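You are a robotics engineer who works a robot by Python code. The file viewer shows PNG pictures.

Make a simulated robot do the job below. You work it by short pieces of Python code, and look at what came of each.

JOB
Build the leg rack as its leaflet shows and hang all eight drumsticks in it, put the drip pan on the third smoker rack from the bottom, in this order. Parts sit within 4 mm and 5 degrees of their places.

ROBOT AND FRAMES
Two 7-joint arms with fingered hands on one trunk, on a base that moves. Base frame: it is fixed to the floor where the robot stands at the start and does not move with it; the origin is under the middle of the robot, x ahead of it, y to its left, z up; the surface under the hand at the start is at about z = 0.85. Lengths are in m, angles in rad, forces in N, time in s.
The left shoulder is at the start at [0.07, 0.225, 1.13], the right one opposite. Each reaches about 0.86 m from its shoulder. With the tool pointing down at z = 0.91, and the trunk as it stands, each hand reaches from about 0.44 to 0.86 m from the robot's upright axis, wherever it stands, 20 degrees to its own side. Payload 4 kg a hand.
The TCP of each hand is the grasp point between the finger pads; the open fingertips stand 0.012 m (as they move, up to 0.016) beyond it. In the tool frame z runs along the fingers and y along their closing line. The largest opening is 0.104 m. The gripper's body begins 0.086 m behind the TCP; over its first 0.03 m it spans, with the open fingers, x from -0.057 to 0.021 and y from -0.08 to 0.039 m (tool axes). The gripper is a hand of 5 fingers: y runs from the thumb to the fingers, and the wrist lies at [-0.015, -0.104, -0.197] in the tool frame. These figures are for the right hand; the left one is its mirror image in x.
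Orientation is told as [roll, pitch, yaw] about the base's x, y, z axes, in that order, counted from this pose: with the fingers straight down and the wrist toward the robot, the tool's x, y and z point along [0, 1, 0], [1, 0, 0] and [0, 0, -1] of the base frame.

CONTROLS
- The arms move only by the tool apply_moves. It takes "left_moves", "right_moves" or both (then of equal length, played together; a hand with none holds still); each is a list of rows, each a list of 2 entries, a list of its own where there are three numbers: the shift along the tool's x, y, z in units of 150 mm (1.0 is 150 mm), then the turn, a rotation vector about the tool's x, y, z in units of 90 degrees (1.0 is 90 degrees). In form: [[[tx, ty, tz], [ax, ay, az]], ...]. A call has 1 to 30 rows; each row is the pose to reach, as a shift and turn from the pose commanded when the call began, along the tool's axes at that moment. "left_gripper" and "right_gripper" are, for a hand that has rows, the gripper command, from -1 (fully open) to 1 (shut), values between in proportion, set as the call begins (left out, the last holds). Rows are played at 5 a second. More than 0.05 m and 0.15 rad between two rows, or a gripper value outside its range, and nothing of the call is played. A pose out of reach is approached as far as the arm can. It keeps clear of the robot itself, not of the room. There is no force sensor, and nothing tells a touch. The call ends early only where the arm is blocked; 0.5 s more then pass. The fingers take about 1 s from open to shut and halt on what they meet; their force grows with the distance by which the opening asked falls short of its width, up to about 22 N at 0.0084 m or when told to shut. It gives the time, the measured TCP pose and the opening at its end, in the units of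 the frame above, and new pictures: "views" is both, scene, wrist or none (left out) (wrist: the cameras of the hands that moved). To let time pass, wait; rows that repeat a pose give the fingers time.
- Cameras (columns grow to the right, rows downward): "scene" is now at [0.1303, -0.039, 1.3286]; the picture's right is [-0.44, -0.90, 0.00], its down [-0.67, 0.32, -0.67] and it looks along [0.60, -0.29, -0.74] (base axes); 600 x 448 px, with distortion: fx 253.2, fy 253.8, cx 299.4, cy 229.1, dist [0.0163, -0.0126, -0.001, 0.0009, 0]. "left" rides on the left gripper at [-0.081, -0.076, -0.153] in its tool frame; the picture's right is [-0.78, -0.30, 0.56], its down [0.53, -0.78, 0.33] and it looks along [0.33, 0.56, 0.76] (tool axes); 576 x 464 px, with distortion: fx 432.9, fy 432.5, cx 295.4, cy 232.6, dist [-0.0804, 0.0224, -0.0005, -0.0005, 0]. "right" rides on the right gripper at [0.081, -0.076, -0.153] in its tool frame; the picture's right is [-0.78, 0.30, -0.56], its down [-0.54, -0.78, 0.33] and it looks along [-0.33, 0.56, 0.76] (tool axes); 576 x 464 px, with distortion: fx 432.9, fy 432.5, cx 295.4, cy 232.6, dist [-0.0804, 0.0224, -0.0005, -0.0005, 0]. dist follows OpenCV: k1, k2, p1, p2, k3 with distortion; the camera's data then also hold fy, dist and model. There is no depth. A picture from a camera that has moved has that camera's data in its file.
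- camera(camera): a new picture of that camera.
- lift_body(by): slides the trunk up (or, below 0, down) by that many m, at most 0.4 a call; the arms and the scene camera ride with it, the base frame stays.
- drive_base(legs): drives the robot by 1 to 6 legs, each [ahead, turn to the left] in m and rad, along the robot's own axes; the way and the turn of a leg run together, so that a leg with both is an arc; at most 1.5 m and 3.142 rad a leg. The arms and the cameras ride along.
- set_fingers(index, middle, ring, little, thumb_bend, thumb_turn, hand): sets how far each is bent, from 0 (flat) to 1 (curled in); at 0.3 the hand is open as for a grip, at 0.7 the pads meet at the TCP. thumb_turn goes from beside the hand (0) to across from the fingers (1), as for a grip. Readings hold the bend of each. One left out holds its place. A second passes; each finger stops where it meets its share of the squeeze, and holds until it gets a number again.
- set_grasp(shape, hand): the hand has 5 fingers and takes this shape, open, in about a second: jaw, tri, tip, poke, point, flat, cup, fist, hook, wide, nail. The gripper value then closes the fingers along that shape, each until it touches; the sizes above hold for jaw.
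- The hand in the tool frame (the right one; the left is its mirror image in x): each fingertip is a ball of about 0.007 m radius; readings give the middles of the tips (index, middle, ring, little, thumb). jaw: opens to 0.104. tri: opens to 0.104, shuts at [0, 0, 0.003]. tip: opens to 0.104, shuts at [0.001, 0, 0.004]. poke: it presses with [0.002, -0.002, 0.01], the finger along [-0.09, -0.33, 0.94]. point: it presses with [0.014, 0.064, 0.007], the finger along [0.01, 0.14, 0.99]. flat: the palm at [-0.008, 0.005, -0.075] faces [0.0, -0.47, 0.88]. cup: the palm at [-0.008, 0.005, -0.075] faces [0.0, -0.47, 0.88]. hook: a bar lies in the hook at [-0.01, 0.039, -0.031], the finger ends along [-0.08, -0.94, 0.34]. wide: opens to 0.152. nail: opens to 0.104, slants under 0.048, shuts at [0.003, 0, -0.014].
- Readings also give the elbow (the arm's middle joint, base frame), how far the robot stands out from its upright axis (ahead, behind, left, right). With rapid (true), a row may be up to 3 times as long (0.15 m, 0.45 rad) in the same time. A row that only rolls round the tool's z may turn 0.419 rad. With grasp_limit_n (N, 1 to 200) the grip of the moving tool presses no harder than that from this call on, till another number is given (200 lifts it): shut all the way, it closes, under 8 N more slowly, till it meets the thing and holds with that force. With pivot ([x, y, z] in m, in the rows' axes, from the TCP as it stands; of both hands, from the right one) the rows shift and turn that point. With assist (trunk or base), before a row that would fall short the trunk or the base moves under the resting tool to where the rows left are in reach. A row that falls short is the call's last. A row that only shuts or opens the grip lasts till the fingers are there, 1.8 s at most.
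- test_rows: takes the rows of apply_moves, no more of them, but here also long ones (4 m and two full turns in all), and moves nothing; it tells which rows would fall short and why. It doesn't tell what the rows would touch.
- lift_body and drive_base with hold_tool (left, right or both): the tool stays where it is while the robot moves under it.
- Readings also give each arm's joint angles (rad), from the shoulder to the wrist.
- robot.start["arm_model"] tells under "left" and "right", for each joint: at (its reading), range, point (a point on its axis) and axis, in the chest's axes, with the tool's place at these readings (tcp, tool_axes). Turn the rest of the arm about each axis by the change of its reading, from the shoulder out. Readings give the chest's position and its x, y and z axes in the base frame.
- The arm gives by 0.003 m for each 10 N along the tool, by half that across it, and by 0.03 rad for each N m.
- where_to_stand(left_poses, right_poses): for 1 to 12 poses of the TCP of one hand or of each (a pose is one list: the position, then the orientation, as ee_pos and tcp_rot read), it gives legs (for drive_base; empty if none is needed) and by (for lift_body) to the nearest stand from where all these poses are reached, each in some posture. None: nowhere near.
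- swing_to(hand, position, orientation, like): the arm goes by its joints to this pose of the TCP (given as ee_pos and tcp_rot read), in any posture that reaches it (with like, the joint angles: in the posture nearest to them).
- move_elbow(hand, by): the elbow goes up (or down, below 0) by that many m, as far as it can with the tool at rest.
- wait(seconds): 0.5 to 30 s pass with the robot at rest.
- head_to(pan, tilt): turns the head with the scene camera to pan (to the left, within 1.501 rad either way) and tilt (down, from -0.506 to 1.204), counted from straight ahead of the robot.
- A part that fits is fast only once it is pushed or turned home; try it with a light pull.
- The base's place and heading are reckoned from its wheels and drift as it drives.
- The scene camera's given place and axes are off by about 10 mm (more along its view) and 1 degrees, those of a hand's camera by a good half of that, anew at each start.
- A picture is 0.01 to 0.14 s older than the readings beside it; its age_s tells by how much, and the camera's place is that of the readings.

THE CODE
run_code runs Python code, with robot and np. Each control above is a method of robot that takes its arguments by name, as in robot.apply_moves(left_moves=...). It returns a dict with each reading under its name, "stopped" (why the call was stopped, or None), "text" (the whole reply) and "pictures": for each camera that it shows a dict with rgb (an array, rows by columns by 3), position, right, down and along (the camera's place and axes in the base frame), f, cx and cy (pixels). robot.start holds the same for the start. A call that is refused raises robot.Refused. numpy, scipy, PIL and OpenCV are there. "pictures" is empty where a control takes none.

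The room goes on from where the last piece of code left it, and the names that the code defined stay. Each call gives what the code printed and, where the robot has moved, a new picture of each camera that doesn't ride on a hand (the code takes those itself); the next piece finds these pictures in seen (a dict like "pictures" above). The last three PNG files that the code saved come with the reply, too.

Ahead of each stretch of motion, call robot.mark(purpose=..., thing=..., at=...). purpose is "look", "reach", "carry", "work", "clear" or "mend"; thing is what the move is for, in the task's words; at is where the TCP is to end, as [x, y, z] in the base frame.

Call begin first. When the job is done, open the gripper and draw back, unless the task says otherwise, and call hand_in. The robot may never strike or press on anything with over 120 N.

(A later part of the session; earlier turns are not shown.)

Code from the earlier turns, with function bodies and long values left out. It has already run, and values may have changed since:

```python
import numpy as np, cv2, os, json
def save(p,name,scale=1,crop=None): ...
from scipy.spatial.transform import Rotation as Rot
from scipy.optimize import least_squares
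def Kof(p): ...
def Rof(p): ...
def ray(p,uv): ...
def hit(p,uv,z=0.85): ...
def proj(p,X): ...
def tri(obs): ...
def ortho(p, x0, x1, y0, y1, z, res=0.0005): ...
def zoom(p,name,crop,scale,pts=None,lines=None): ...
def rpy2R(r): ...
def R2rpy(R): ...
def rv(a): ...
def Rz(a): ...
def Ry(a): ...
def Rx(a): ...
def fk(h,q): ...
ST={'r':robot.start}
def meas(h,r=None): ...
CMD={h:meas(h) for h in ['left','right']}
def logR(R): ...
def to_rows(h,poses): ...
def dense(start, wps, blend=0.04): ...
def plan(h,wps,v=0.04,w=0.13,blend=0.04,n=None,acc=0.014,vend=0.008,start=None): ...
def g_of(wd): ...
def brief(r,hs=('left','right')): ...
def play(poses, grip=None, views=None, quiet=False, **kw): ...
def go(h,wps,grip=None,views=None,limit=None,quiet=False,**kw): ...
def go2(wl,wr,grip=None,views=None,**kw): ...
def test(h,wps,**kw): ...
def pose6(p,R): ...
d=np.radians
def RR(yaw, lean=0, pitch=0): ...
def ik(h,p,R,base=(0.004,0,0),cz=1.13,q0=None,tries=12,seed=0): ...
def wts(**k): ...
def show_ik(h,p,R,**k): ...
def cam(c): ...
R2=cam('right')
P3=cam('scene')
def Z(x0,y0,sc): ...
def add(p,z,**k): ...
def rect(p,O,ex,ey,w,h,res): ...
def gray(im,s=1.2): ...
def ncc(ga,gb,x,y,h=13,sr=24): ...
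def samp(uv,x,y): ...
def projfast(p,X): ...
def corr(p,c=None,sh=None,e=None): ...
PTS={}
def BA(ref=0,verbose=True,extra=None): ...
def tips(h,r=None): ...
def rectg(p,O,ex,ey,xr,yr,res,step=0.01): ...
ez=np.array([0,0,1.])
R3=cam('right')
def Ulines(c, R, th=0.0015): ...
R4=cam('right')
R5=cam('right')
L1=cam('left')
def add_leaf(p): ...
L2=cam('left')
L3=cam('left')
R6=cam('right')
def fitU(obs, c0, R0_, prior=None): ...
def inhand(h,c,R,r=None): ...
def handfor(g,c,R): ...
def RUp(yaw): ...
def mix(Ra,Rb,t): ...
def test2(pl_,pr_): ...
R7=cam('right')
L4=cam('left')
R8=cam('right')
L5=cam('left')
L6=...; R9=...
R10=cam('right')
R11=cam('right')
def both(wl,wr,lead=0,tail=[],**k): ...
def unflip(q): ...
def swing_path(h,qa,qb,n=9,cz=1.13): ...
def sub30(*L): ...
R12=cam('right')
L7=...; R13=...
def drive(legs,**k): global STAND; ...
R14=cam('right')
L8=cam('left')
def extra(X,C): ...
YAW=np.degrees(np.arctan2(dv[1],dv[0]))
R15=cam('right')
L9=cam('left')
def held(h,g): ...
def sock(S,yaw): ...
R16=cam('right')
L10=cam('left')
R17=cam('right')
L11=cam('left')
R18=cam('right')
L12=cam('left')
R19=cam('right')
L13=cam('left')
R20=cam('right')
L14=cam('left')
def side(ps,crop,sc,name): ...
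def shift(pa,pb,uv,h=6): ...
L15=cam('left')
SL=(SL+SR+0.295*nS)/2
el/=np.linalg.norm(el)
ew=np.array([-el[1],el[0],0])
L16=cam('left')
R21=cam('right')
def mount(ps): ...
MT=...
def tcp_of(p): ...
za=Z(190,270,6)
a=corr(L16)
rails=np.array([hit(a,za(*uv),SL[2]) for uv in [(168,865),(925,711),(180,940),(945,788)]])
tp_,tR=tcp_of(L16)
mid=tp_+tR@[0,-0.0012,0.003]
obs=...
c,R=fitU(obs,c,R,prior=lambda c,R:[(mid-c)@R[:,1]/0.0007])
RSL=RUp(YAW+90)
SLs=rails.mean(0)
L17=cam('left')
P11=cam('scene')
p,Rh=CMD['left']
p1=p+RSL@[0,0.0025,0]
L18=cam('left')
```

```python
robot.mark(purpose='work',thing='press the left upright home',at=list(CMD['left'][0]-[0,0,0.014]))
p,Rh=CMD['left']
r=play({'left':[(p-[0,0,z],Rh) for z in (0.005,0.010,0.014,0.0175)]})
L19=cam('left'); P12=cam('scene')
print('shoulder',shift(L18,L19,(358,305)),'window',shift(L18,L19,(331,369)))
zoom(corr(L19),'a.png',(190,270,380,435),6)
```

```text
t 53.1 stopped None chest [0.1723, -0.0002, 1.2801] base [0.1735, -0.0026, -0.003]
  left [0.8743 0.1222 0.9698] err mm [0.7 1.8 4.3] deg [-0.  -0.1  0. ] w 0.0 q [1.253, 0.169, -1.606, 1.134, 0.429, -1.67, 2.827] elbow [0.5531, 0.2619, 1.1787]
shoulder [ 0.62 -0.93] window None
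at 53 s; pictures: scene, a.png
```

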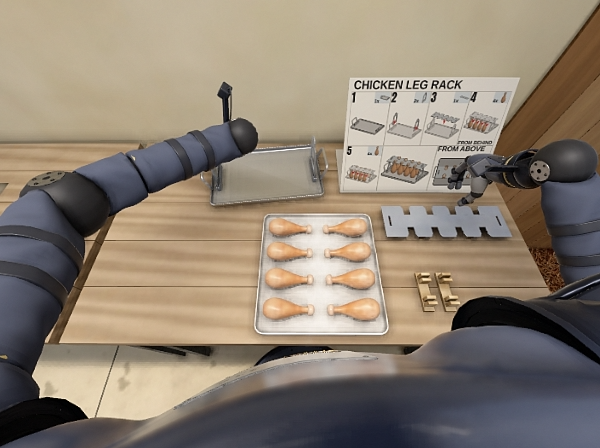

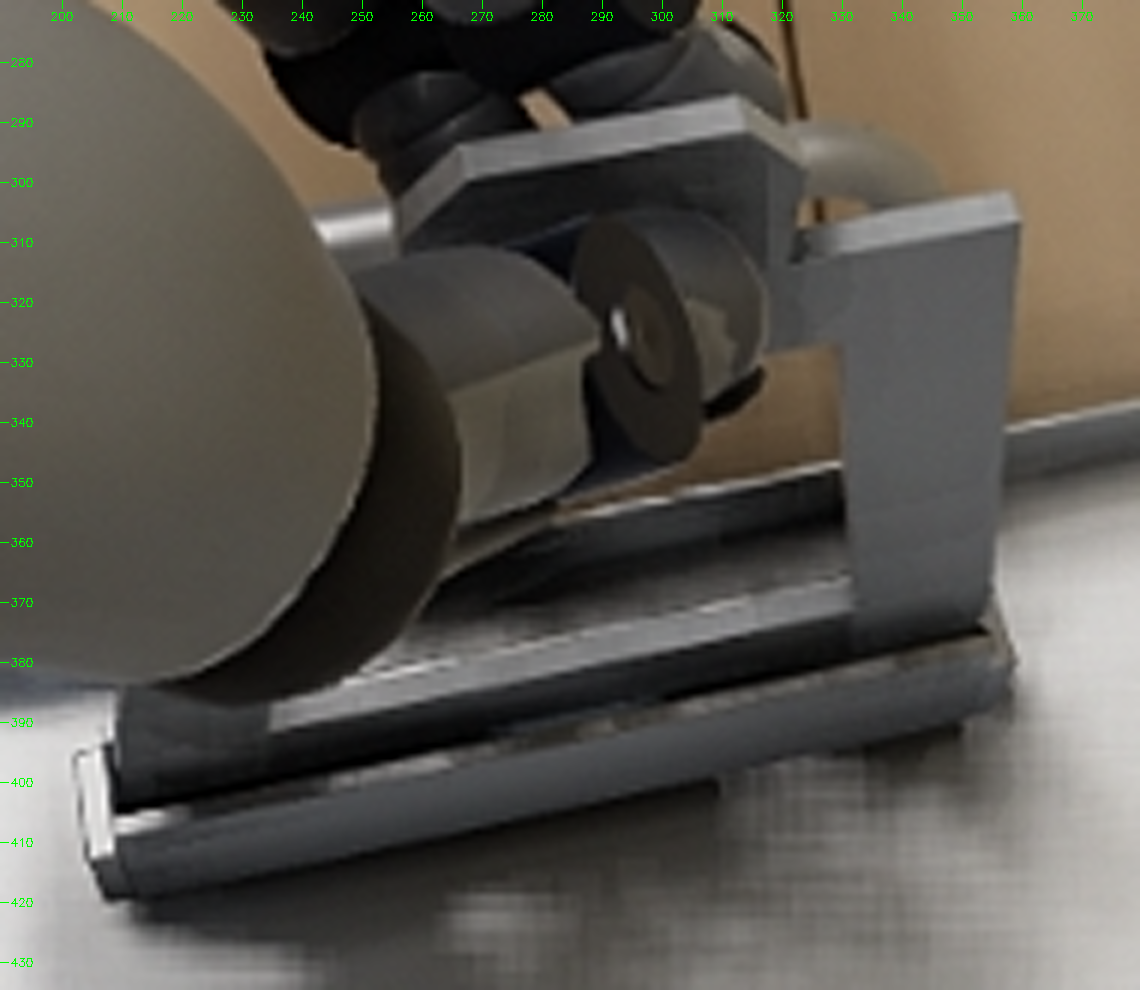

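```python
def plate_outline():
    top=[(-165,50)]
    for s_ in (-96,-32,32,96): top+=[(s_-14,50),(s_-9,44),(s_-9,20.7),(s_+9,20.7),(s_+9,44),(s_+14,50)]
    top+=[(165,50)]; o=top+[(a,-b) for a,b in top[::-1]]+[top[0]]
    sl=[np.array([(s_-2.2,-16),(s_+2.2,-16),(s_+2.2,16),(s_-2.2,16),(s_-2.2,-16)])/1000. for s_ in (-148,148)]
    return [np.array(o)/1000.]+sl
PO=plate_outline()
def Plines(c,R): return [c+o[:,:1]*R[:,0]+o[:,1:]*R[:,1] for o in PO]   # R columns: along (to the right), across (away), up
Pc=PTS['nl']+0.165*el+0.050*ew; Pc[2]=0.8732; RP=np.stack([el,ew,ez],1); print(Pc)
R22=cam('right'); zoom(corr(R22),'a.png',(0,150,440,464),3,lines=Plines(Pc,RP))
p,Rh=CMD['left']; p0=p+[0,0,0.004]
firstL=[(p0,Rh),(p0,Rh),(p0+[0,0,0.008],Rh),(p0+[-0.002,0,0.025],Rh)]
LW=(np.array([0.80,0.215,1.05]),RR(YAW,0))
restL=plan('left',[(p+[-0.01,0,0.065],Rh),LW],start=firstL[-1])
print(len(restL),robot.test_rows(left_moves=to_rows('left',firstL+restL))['text'][:100])
```

```text
[ 0.5702 -0.4786  0.8732]
17 every row is in reach
left fingertips at the last pose, as now bent (base frame): [[0.805, 0.209, 1.
at 53 s; pictures: scene, a.png
```

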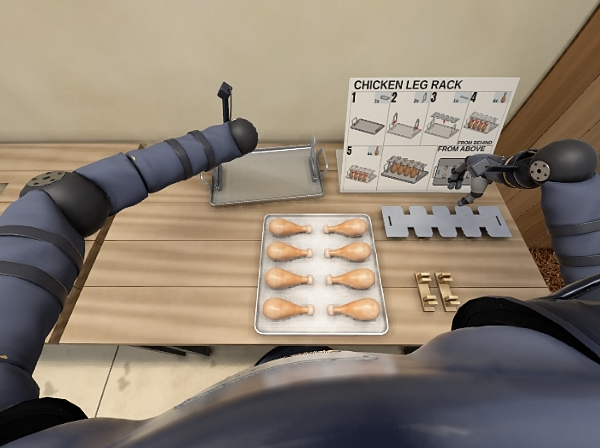

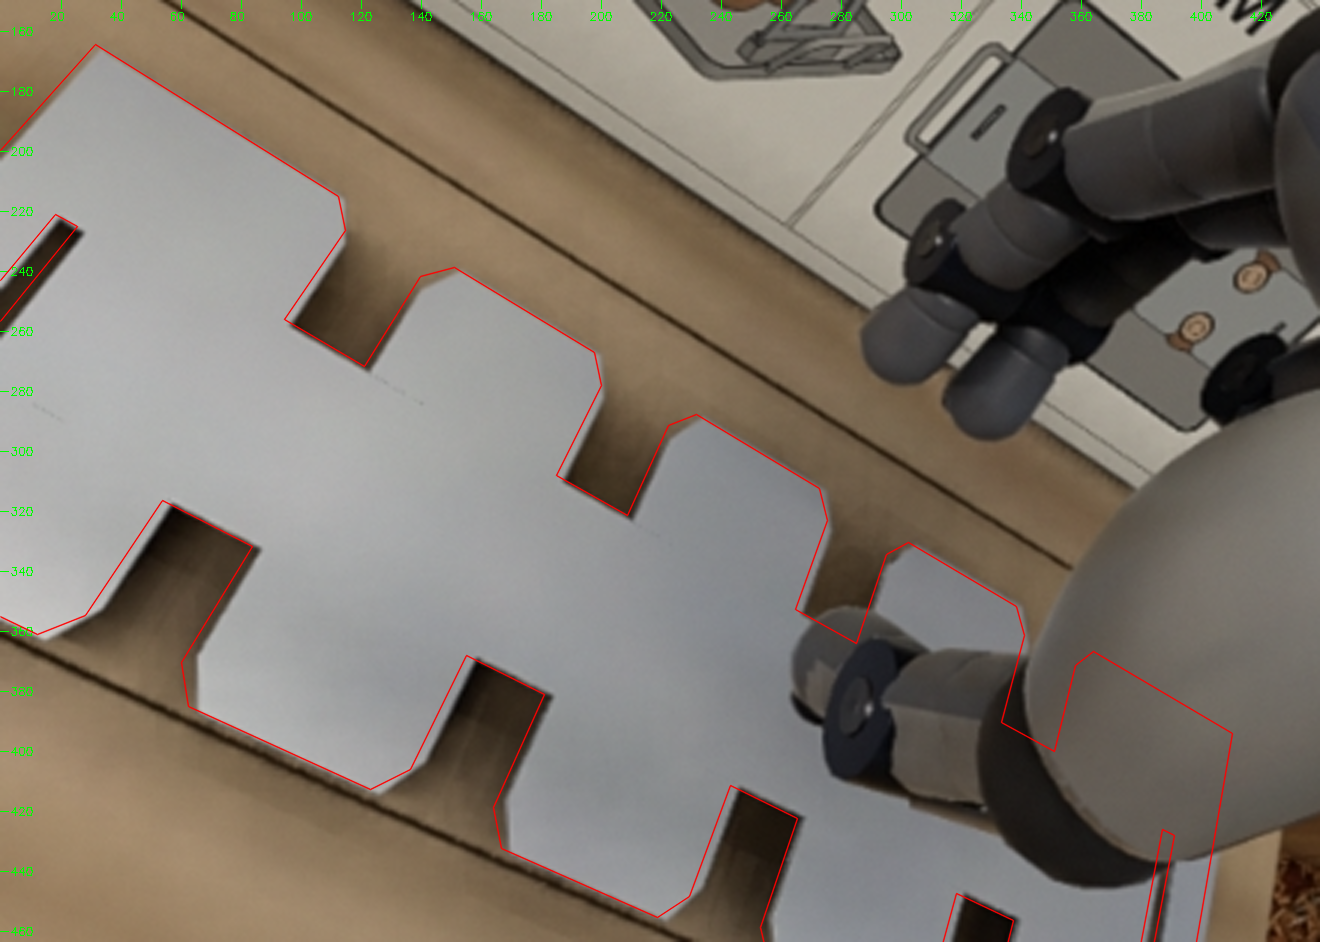

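```python
Pc=Pc+0.0015*el
robot.mark(purpose='reach',thing='top plate',at=list(Pc-[0,0,0.005]))
r=robot.set_grasp(shape='wide',hand='right'); ST['r']=r; print(r['right_fingertips'],r['right_bend'],r['right_gripper_width'])
yawP=np.degrees(np.arctan2(ew[1],ew[0])); RPg=RR(yawP,0); pgp=Pc+0.002*RPg[:,0]+[0,0,-0.005]
pl_=firstL+restL
pr_=plan('right',[(pgp+[0,0,0.06],RPg),(pgp+[0,0,0.025],RPg)],v=0.02); pr_=[CMD['right']]*(len(pl_)-len(pr_))+pr_
r=play({'left':pl_,'right':pr_},{'left':g_of(0.034),'right':float(1-2*0.124/0.152)}); print(r['right_fingertips'],r['right_bend'])
R23=cam('right'); L20=cam('left'); P13=cam('scene')
zoom(corr(R23),'a.png',(0,100,576,464),2,lines=Plines(Pc,RP),pts=tips('right')); save(L20,'l.png',2); zoom(corr(P13),'b.png',(380,160,530,260),8,pts=tips('right'))
```

```text
[[0.0056, 0.0809, -0.0137], [-0.0112, 0.0805, -0.0122], [-0.0285, 0.0745, -0.0112], [-0.0462, 0.0708, -0.0298], [-0.0009, -0.0822, -0.0128]] [0.15, 0.17, 0.19, 0.1, 0.0, 1.0] 0.15
t 58.8 stopped None chest [0.171, 0.0004, 1.2791] base [0.1735, -0.0026, -0.003]
  left [0.8027 0.2182 1.0515] err mm [2.7 3.2 1.5] deg [ 0.1 -0.4  0.2] w 0.033 q [1.658, 0.838, -1.791, 1.679, 1.091, -0.967, 0.944] elbow [0.4783, 0.4581, 1.2951]
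  right [ 0.5718 -0.4774  0.8929] err mm [ 1.5  0.7 -0.3] deg [ 0.  -0.1 -0. ] w 0.1243 q [-0.37, 0.639, 0.464, 1.991, 0.661, -1.168, 0.138] elbow [0.1628, -0.428, 1.0305]
[[0.0059, 0.0691, -0.0033], [-0.0112, 0.0684, -0.0018], [-0.0267, 0.0689, -0.0057], [-0.0421, 0.066, -0.026], [0.0003, -0.0702, -0.004]] [0.25, 0.25, 0.24, 0.17, 0.01, 0.99]
at 59 s; pictures: scene, a.png, l.png, b.png
```

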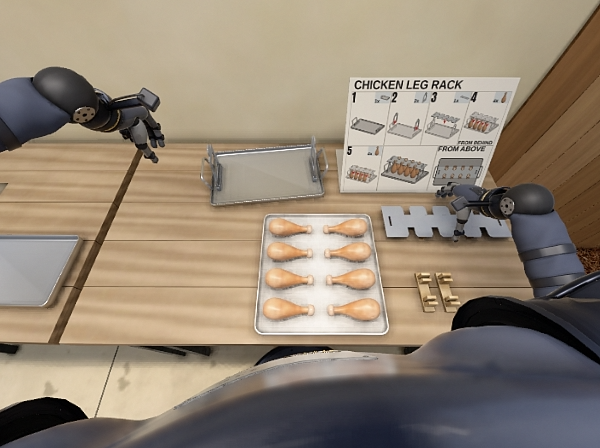

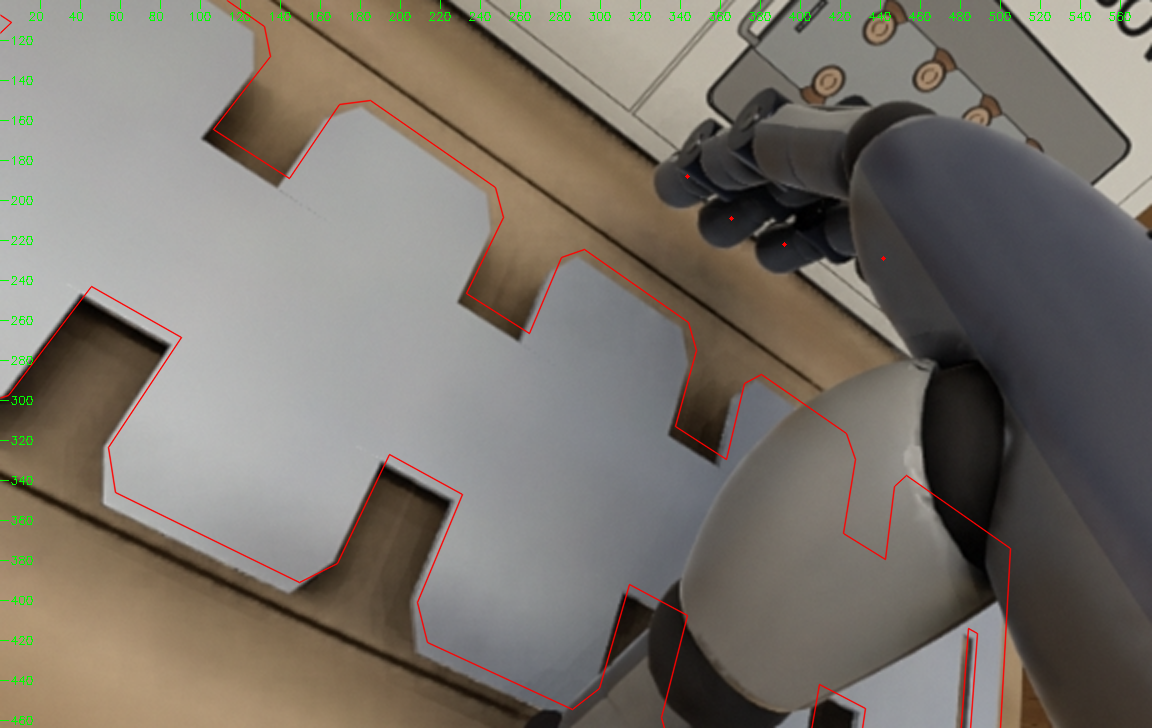

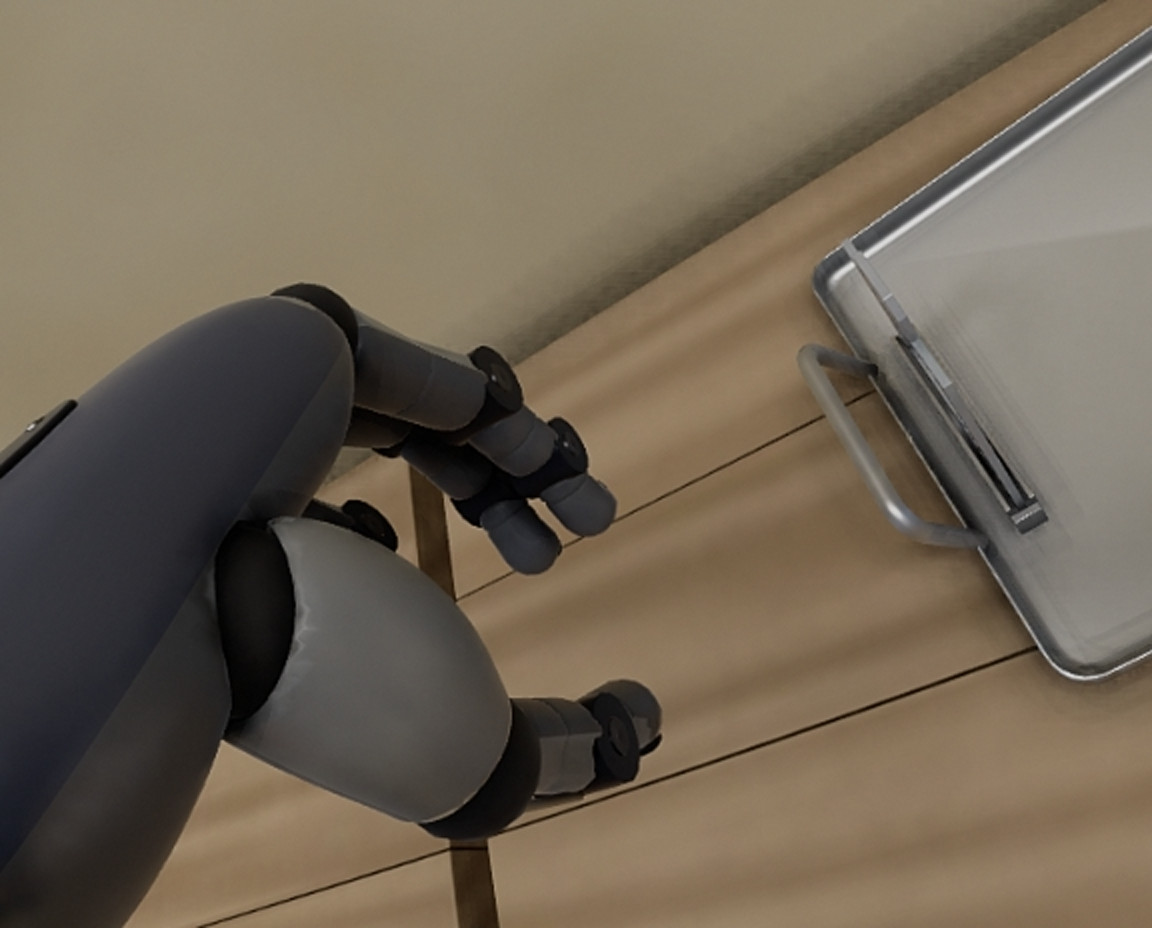

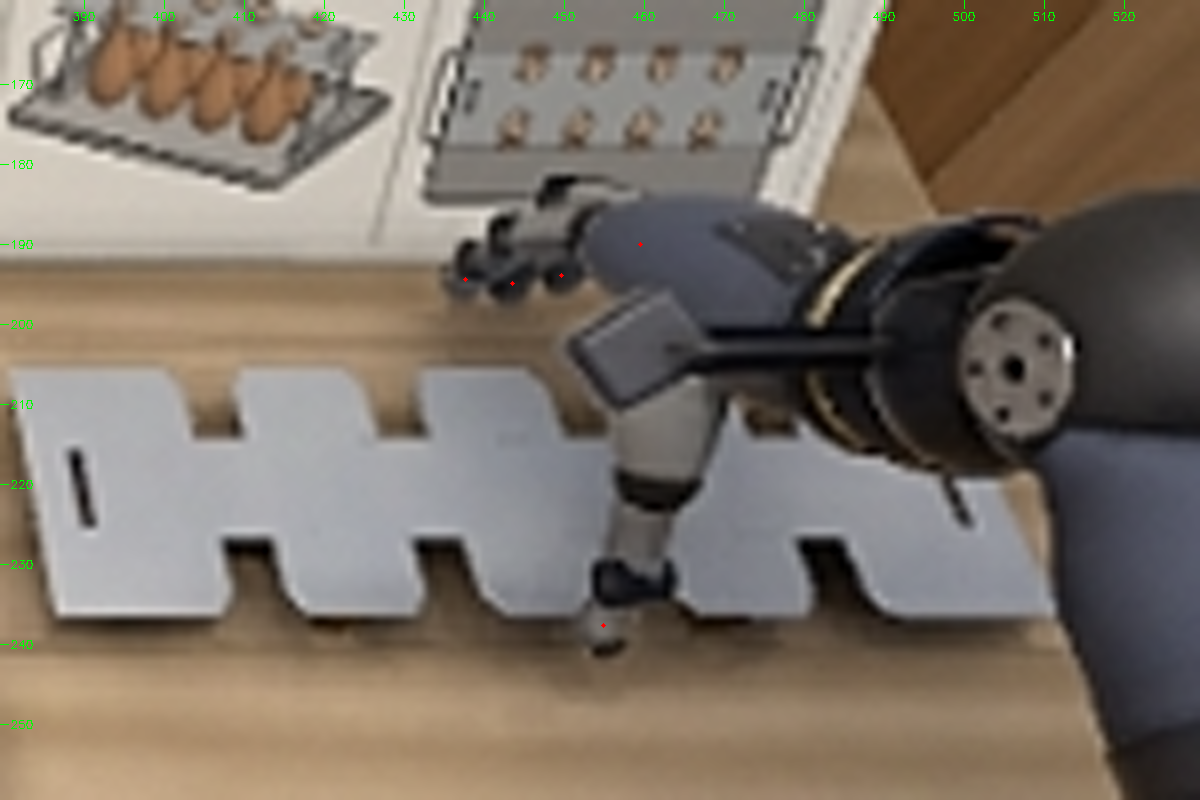

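```python
def on_tool_plane(p,h,uv,x,r=None):
    q=corr(p); tp_,R=meas(h,r or p['r']); o=R.T@(q['position']-tp_); dd=R.T@ray(q,uv); return o+dd*(x-o[0])/dd[0]
z=Z(440,70,8)
for n,uv,x in [('thumb tip',(480,755),0),('thumb IP',(582,630),0.009),('thumb MCP',(805,470),0.002),('index tip',(240,331),0.008),('index DIP',(312,280),0.015),('index PIP',(455,207),0.016),('index MCP',(750,90),0.012)]:
    print(n,np.round(1000*on_tool_plane(P3,'right',z(*uv),x),1))
z=Z(380,160,8)
print('wide thumb');zoom(R23,'a.png',(200,260,576,464),3)
# from the hand camera, jaw open 0.102 and 0.033
for pic,pts in [(R2,[('thumb IP',(267,440),0.009),('index DIP',(327,198),0.015),('index PIP',(357,185),0.016)]),(R3,[('thumb IP',(285,379),0.009),('index DIP',(309,236),0.015),('index PIP',(346,200),0.016)])]:
    for n,uv,x in pts: print(n,np.round(1000*on_tool_plane(pic,'right',uv,x),1))
    print(pic['r']['right_fingertips'])
```

```text
thumb tip [ -0.  -60.1   2.4]
thumb IP [  9.  -53.  -19.7]
thumb MCP [  2.  -41.4 -54.7]
index tip [ 8.  59.5  2.4]
index DIP [ 15.   52.4 -12.8]
index PIP [ 16.   44.8 -36.8]
index MCP [ 12.   29.9 -77.8]
wide thumb
thumb IP [  9.  -54.9 -17.9]
index DIP [ 15.   51.5 -12.1]
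index PIP [ 16.   45.  -36.2]
[[0.008, 0.0578, 0.0028], [-0.0092, 0.0593, 0.0043], [-0.0251, -0.0065, -0.0551], [-0.0359, -0.0089, -0.0615], [0.0002, -0.0603, 0.0023]]
thumb IP [  9.  -31.1 -13.5]
index DIP [15.  34.8 -4.1]
index PIP [ 16.   43.6 -28. ]
[[0.0082, 0.022, 0.0043], [-0.009, 0.0214, 0.0031], [-0.0251, -0.0065, -0.0551], [-0.0361, -0.009, -0.063], [0.0003, -0.0219, 0.0017]]
at 59 s; pictures: a.png
```

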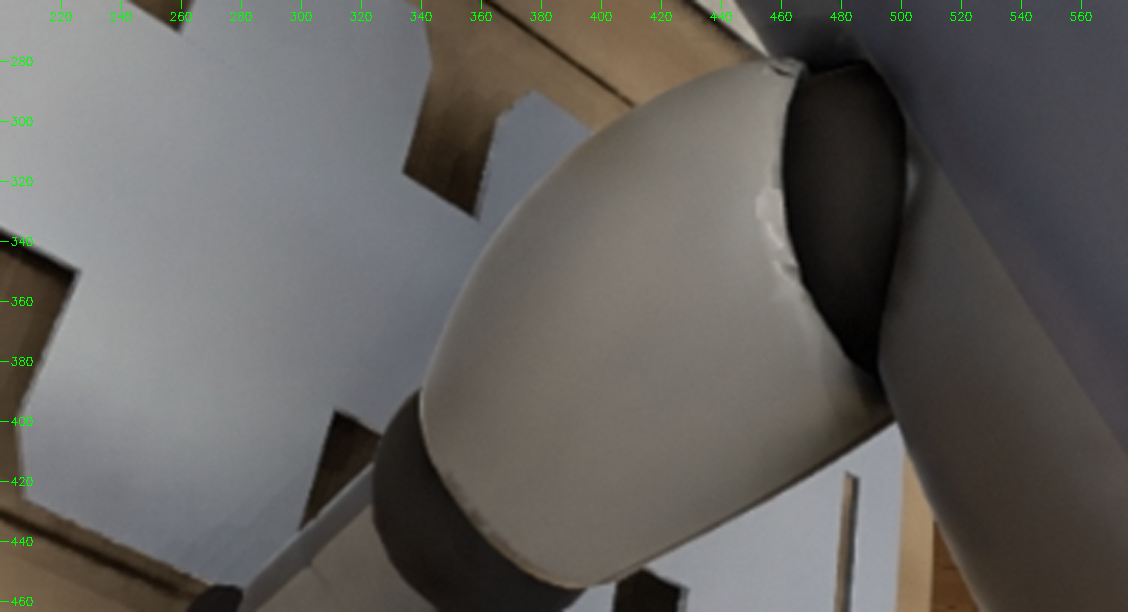

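```python
pgp=Pc-0.002*ew+0.001*el; pgp[2]=0.8635
r=go('right',[(pgp+[0,0,0.015],RPg),(pgp,RPg)],v=0.012,blend=0.01)
r=play({'right':[CMD['right']]},{'right':float(1-2*0.094/0.152)},grasp_limit_n=12); print(r['right_fingertips'],r['right_bend'])
R24=cam('right')
robot.mark(purpose='carry',thing='top plate',at=list(pgp+[0,0,0.006]))
r=play({'right':[(pgp+[0,0,z],RPg) for z in (0.003,0.006)]}); print(r['right_fingertips'],r['right_bend'])
R25=cam('right'); side([R24,R25],(0,0,576,464),1.2,'a.png')
```

```text
t 59.7 stopped None chest [0.1711, 0.0004, 1.2791] base [0.1735, -0.0026, -0.003]
  right [ 0.5682 -0.4793  0.8626] err mm [ 0.5  1.3 -0.9] deg [ 0.  -0.1 -0. ] w 0.1243 q [-0.38, 0.606, 0.435, 1.93, 0.639, -1.087, 0.103] elbow [0.1571, -0.4218, 1.0261]
t 60.8 stopped None chest [0.1718, -0.0003, 1.2796] base [0.1735, -0.0026, -0.003]
  right [ 0.5684 -0.4808  0.8656] err mm [ 0.7 -0.2  2.1] deg [ 0.  -0.2 -0. ] w 0.1012 q [-0.382, 0.606, 0.438, 1.934, 0.639, -1.089, 0.105] elbow [0.157, -0.4221, 1.0247]
[[0.0061, 0.0601, 0.0018], [-0.011, 0.0562, 0.0039], [-0.027, 0.0529, -0.0002], [-0.0439, 0.0523, -0.0174], [-0.0003, -0.0588, 0.0024]] [0.3, 0.33, 0.35, 0.35, 0.31, 0.97]
t 61.6 stopped None chest [0.1711, -0.0005, 1.2801] base [0.1735, -0.0026, -0.003]
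  right [ 0.568  -0.4795  0.8683] err mm [ 0.3  1.1 -1.2] deg [ 0.1 -0.  -0. ] w 0.0971 q [-0.386, 0.609, 0.443, 1.946, 0.644, -1.103, 0.11] elbow [0.1577, -0.4184, 1.0265]
[[0.0057, 0.0592, 0.0033], [-0.011, 0.054, 0.0046], [-0.028, 0.0512, -0.0001], [-0.0433, 0.0513, -0.0167], [0.0001, -0.0572, 0.0016]] [0.3, 0.34, 0.36, 0.37, 0.33, 0.97]
at 62 s; pictures: scene, a.png
```

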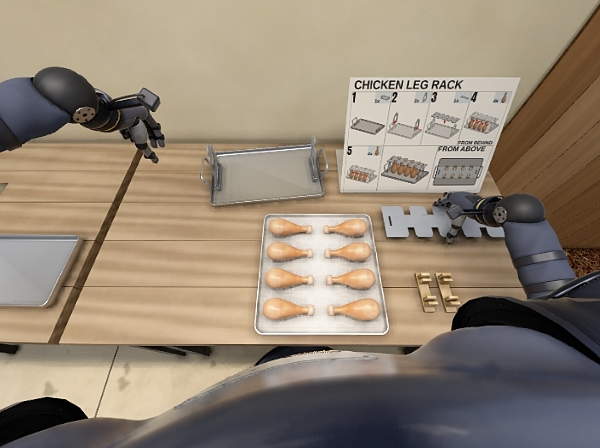

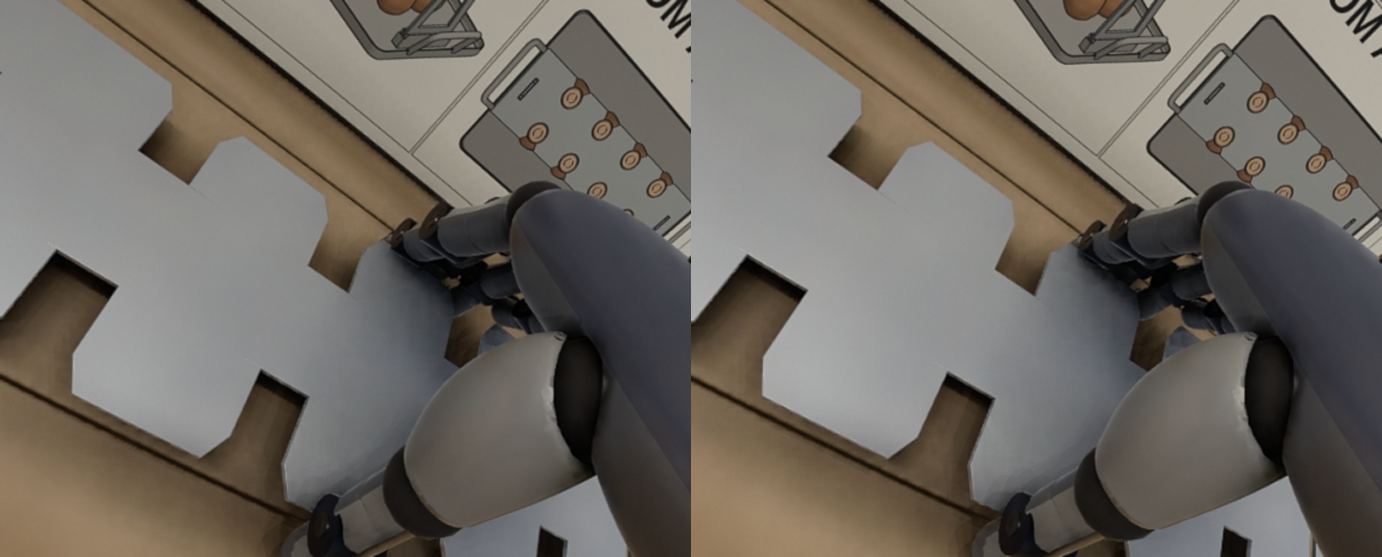

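```python
from scipy.ndimage import map_coordinates
def plate_samples(step=0.002):
    S=[];N=[]
    for k,o in enumerate(PO):
        for a,b in zip(o[:-1],o[1:]):
            L=np.linalg.norm(b-a)
            if L<0.009: continue
            t=(b-a)/L; n=np.array([-t[1],t[0]])*(1 if k==0 else 1)
            for s_ in np.arange(0.002,L-0.0015,step): S.append(a+t*s_); N.append(n)
    return np.array(S),np.array(N)
PS,PN=plate_samples()
def chan(p):
    im=cv2.GaussianBlur(p['rgb'].astype(np.float32),(0,0),0.7); return im[...,2]
def fit_plate(ps,c,R,srs=(10,5,3),masks=None,prior=None,thr=5):
    for sr in srs:
        data=[]
        for ip,p in enumerate(ps):
            g=chan(p); X=c+PS[:,:1]*R[:,0]+PS[:,1:]*R[:,1]; u=projfast(p,X)
            Tn=np.stack([PN[:,1],-PN[:,0]],1); u2=projfast(p,X+0.0005*(Tn[:,:1]*R[:,0]+Tn[:,1:]*R[:,1])); t=u2-u; t/=np.linalg.norm(t,axis=1)[:,None]
            n=np.stack([-t[:,1],t[:,0]],1); u3=projfast(p,X+0.0005*(PN[:,:1]*R[:,0]+PN[:,1:]*R[:,1])); n*=np.sign(((u3-u)*n).sum(1))[:,None]
            ok=(u[:,0]>sr+2)&(u[:,0]<g.shape[1]-sr-2)&(u[:,1]>sr+2)&(u[:,1]<g.shape[0]-sr-2)&((X-p['position'])@p['along']>0.05)
            if masks and masks[ip] is not None: ok&=masks[ip](u)
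            o=np.arange(-sr,sr+0.01,0.25); G=map_coordinates(g,[u[:,1:]+o*n[:,1:],u[:,:1]+o*n[:,:1]],order=1)
            D=-(G[:,4:]-G[:,:-4]); j=D.argmax(1); st=D.max(1); ok&=(st>thr)&(j>0)&(j<D.shape[1]-1)
            tgt=u+o[2:-2][j][:,None]*n; data.append((p,PS[ok],tgt[ok],n[ok]))
        def res(x):
            R_=rv(x[3:])@R; o=[((projfast(p,c+x[:3]+S[:,:1]*R_[:,0]+S[:,1:]*R_[:,1])-tg)*n).sum(1) for p,S,tg,n in data]
            if prior: o.append(np.array(prior(c+x[:3],R_)))
            return np.concatenate(o)
        s_=least_squares(res,np.zeros(6),loss='cauchy',f_scale=0.7,x_scale=0.003); c=c+s_.x[:3]; R=rv(s_.x[3:])@R
    print('n',len(s_.fun),'median',np.round(np.median(np.abs(s_.fun)),2))
    return c,R
mR=lambda u:(u[:,0]<300)|((u[:,1]>435)&(u[:,0]>380))
for pic in [R23,R24,R25]:
    c,R=fit_plate([corr(pic)],Pc-0.002*ew,RP,masks=[mR]); tp_,tR=tcp_of(pic)
    print('world',c,'tilt',np.round(np.degrees(logR(R@RP.T)),2),'in tool mm',np.round(1000*tR.T@(c-tp_),1))
zoom(corr(R25),'a.png',(0,0,576,464),2,lines=Plines(c,R),pts=tips('right'))
```

```text
n 224 median 0.25
world [ 0.5679 -0.4788  0.8721] tilt [-0.09 -0.25  0.13] in tool mm [-3.1 -2.4 18.9]
n 178 median 0.27
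world [ 0.5674 -0.4795  0.8728] tilt [-0.11 -0.17  0.21] in tool mm [-0.6  0.6 -9.1]
n 191 median 0.25
world [ 0.5685 -0.4798  0.8739] tilt [ 0.   -0.18  0.26] in tool mm [-0.8  0.8 -5.6]
at 62 s; pictures: a.png
```

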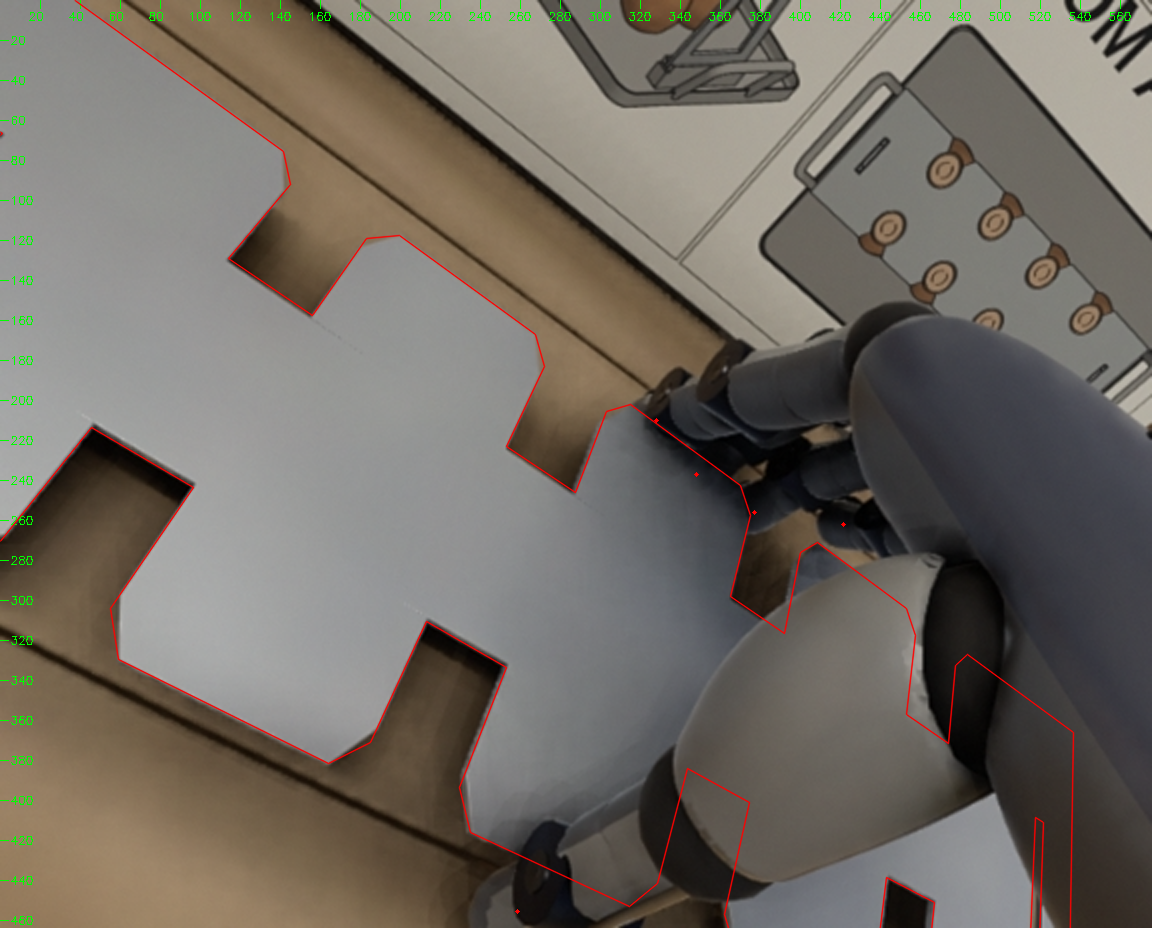

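```python
robot.mark(purpose='mend',thing='top plate, narrower grip in two notches',at=list(pgp+[0,0,0.035]))
p,Rh=CMD['right']; angD=45.5
RD=RR(yawP+angD,0)
ps=[(p,Rh),(p+[0,0,0.006],Rh)]; ps+=plan('right',[(p+[0,0,0.03],Rh),(p+[0,0,0.04],RD)],start=ps[-1],blend=0.02,w=0.14)
r=play({'right':ps},{'right':float(1-2*0.115/0.152)})
r=robot.set_grasp(shape='tip',hand='right'); ST['r']=r; print(r['right_fingertips'],r['right_bend'])
R26=cam('right')
mR2=lambda u:(u[:,0]<300)&(u[:,1]<440)
Pc2,RP2=fit_plate([corr(R26)],Pc-0.002*ew,RP,masks=[mR2],prior=lambda c,R:[(c[2]-0.8728)/0.0002,R[2,0]/0.0005,R[2,1]/0.0005]); print(Pc2,np.degrees(logR(RP2@RP.T)))
zoom(corr(R26),'a.png',(0,0,576,464),2,lines=Plines(Pc2,RP2),pts=tips('right'))
```

```text
t 65.3 stopped None chest [0.171, -0.0007, 1.2801] base [0.1735, -0.0026, -0.003]
  right [ 0.5697 -0.4793  0.9093] err mm [ 2.   1.3 -0.2] deg [ 0.   0.  -0.1] w 0.1162 q [-0.386, 0.911, 0.456, 1.744, 1.408, -1.171, -0.777] elbow [0.1825, -0.4928, 1.0927]
[[0.0008, 0.0589, 0.002], [-0.0088, -0.0023, -0.0454], [-0.0252, -0.0064, -0.0515], [-0.0374, -0.0093, -0.0571], [-0.0003, -0.0594, 0.0021]] [0.3, 0.91, 0.93, 0.93, 0.29, 0.97]
n 306 median 0.25
[ 0.5683 -0.4788  0.874 ] [ 0.009  -0.0013  0.0652]
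at 66 s; pictures: scene, a.png
```

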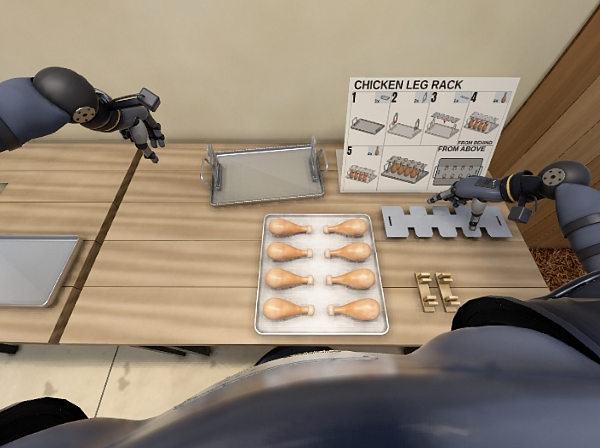

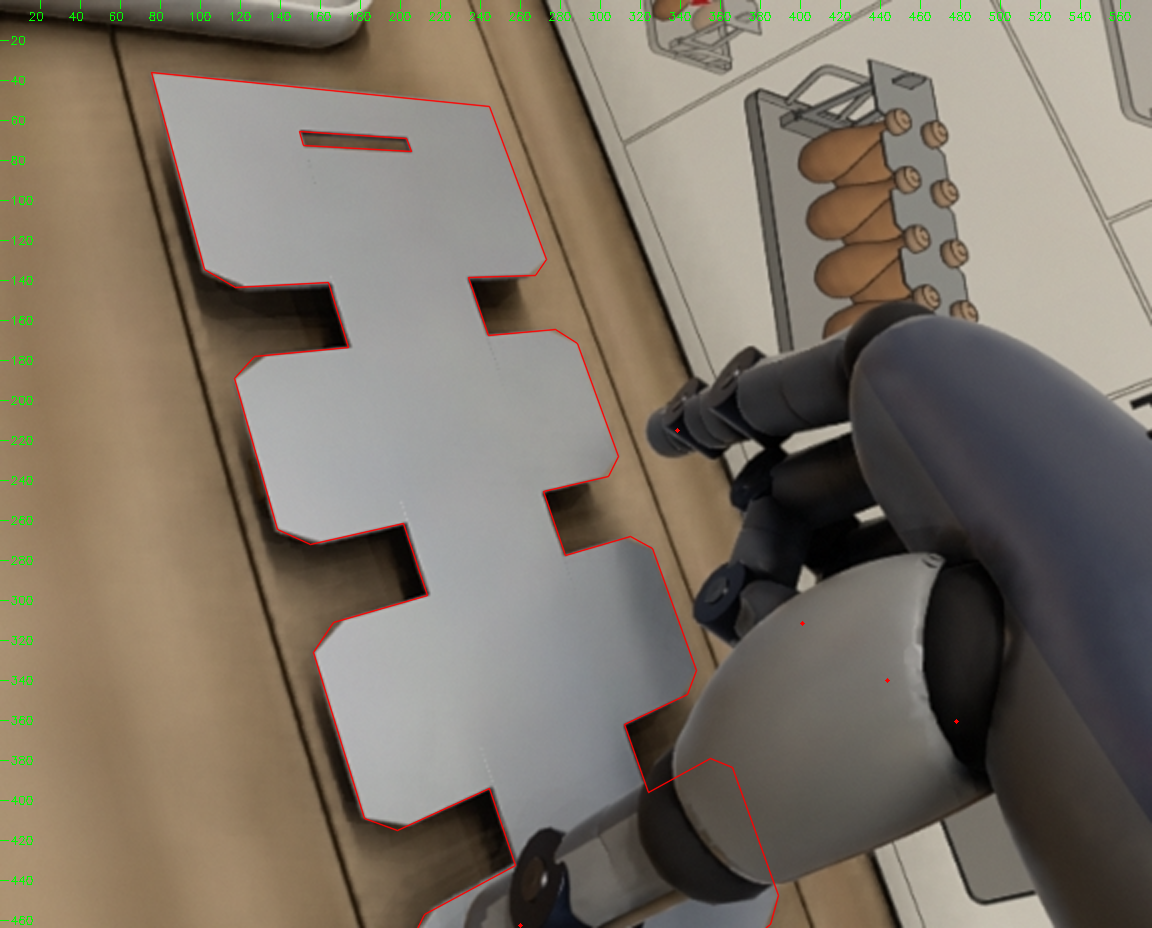

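```python
robot.mark(purpose='reach',thing='top plate',at=[0.568,-0.479,0.871])
RD=RR(yawP+45.3,0); pg=Pc2.copy(); pg[2]=0.8865; pg=pg-0.0003*RD[:,0]
r=go('right',[(pg,RD)],grip=g_of(0.074),v=0.008,vend=0.004); print(r['right_fingertips'])
R27=cam('right')
c,R=fit_plate([corr(R27)],Pc2,RP2,masks=[lambda u:(u[:,0]<285)&(u[:,1]<380)],prior=lambda c,R:[R[2,0]/0.0005,R[2,1]/0.0005]); tp_,tR=tcp_of(R27)
tt=tp_+np.array(r['right_fingertips'])@tR.T
print(c,'tips in plate frame',np.round(1000*(tt[[0,4]]-c)@R,1))
zoom(corr(R27),'a.png',(180,170,420,464),4,lines=Plines(c,R),pts=tt)
```

```text
t 67.6 stopped None chest [0.171, -0.0006, 1.2801] base [0.1735, -0.0026, -0.003]
  right [ 0.5704 -0.4778  0.8863] err mm [ 2.   1.3 -0.2] deg [ 0.   0.2 -0.1] w 0.0755 q [-0.365, 0.885, 0.407, 1.705, 1.389, -1.136, -0.808] elbow [0.1871, -0.4859, 1.0842]
[[-0.0001, 0.0432, 0.0043], [-0.0095, -0.0041, -0.0462], [-0.0256, -0.0069, -0.0566], [-0.0362, -0.0078, -0.0614], [-0.0001, -0.0426, 0.0032]]
n 227 median 0.27
[ 0.5684 -0.4787  0.8728] tips in plate frame [[-33.1  31.3   6.9]
 [ 27.6 -29.3   8.2]]
at 68 s; pictures: scene, a.png
```

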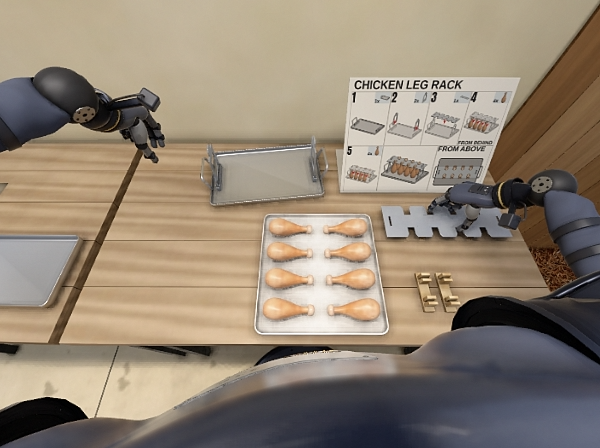

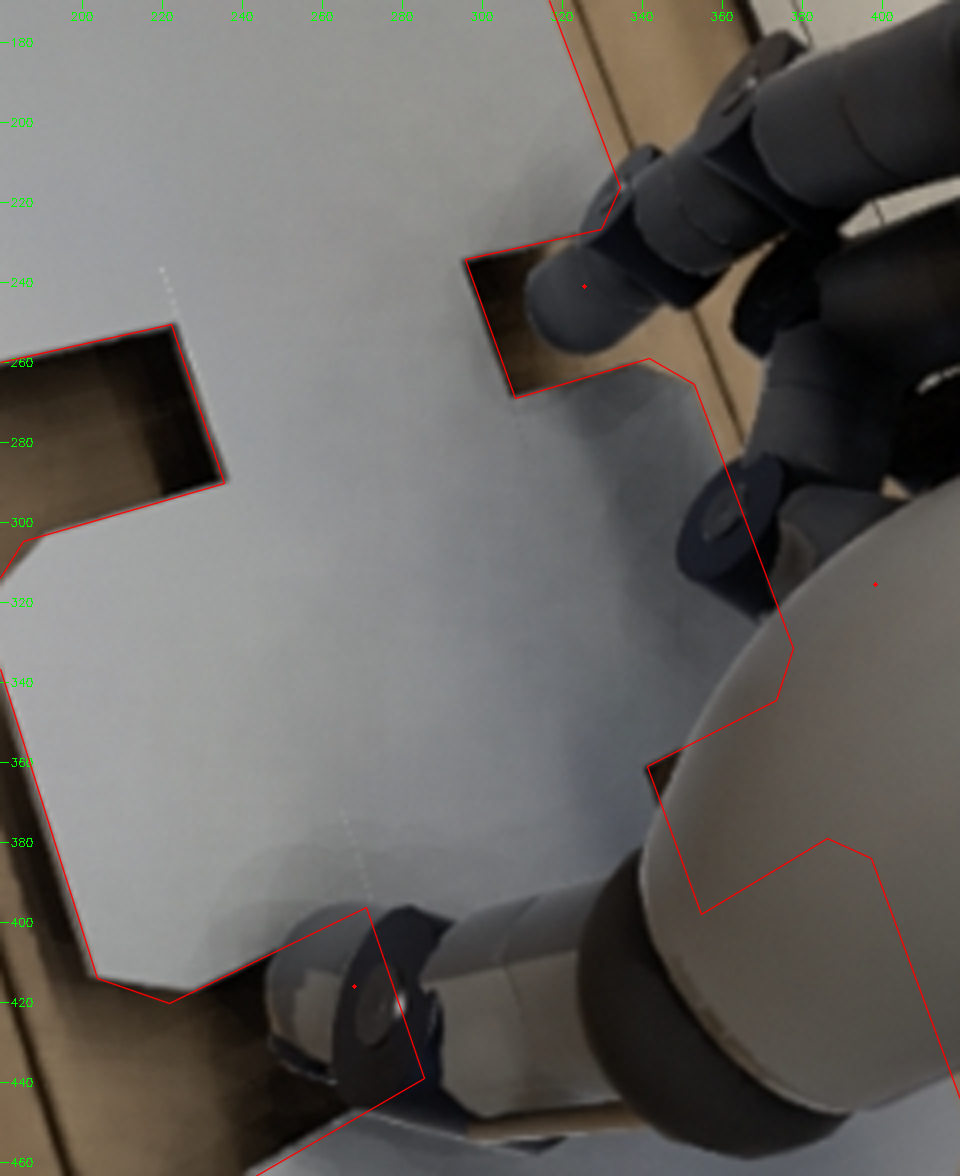

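```python
p,Rh=CMD['right']; RD=Rz(d(2.0))@Rh; p1=p+0.0018*el-0.0005*ew
r=play({'right':[(p1-[0,0,z],RD) for z in (0,0.001,0.005,0.009,0.0125)]},{'right':g_of(0.0785)}); print(r['right_fingertips'])
R28=cam('right')
r=play({'right':[CMD['right']]},{'right':g_of(0.058)},grasp_limit_n=12); print(r['right_fingertips'])
R29=cam('right')
mD=lambda u:(u[:,0]<285)&(u[:,1]<370)
for pic in [R28,R29]:
    c,R=fit_plate([corr(pic)],Pc2,RP2,masks=[mD]); tp_,tR=tcp_of(pic); tt=tp_+np.array(pic['r']['right_fingertips'])@tR.T
    print('world',c,'tilt',np.round(np.degrees(logR(R@RP.T)),2),'in tool mm',np.round(1000*tR.T@(c-tp_),1),'tips',np.round(1000*(tt[[0,4]]-c)@R,1))
zoom(corr(R29),'a.png',(180,170,420,464),4,lines=Plines(c,R),pts=tt)
```

```text
t 69.1 stopped None chest [0.171, -0.0008, 1.2801] base [0.1735, -0.0026, -0.003]
  right [ 0.57   -0.4793  0.8744] err mm [2.4 1.4 0.4] deg [ 0.1  0.1 -0.1] w 0.0768 q [-0.347, 0.88, 0.379, 1.663, 1.408, -1.133, -0.878] elbow [0.1868, -0.4842, 1.0827]
[[-0.0001, 0.0432, 0.0043], [-0.009, -0.004, -0.0492], [-0.0238, -0.0076, -0.056], [-0.036, -0.0076, -0.0629], [0.0, -0.0438, 0.0025]]
t 70.9 stopped None chest [0.1726, -0.002, 1.2798] base [0.1735, -0.0026, -0.003]
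  right [ 0.5703 -0.4795  0.8739] err mm [ 2.7  1.2 -0.1] deg [ 0.1  0.1 -0.1] w 0.0597 q [-0.347, 0.88, 0.377, 1.663, 1.407, -1.133, -0.876] elbow [0.1868, -0.4842, 1.0827]
[[0.001, 0.0358, 0.0045], [-0.0093, -0.0019, -0.0571], [-0.0253, -0.0061, -0.0652], [-0.0369, -0.0068, -0.0698], [0.0, -0.0378, 0.0029]]
n 158 median 0.27
world [ 0.568  -0.4787  0.8759] tilt [-0.9  -0.65 -0.14] in tool mm [-0.1 -1.9 -3.7] tips [[-33.3  30.4  -8.1]
 [ 30.7 -28.6  -6.1]]
n 159 median 0.26
world [ 0.5694 -0.4777  0.8734] tilt [ 0.14 -0.09 -0.22] in tool mm [ 0.3 -0.4 -1.7] tips [[-27.1  23.9  -6.5]
 [ 27.8 -25.1  -4.4]]
at 71 s; pictures: scene, a.png
```

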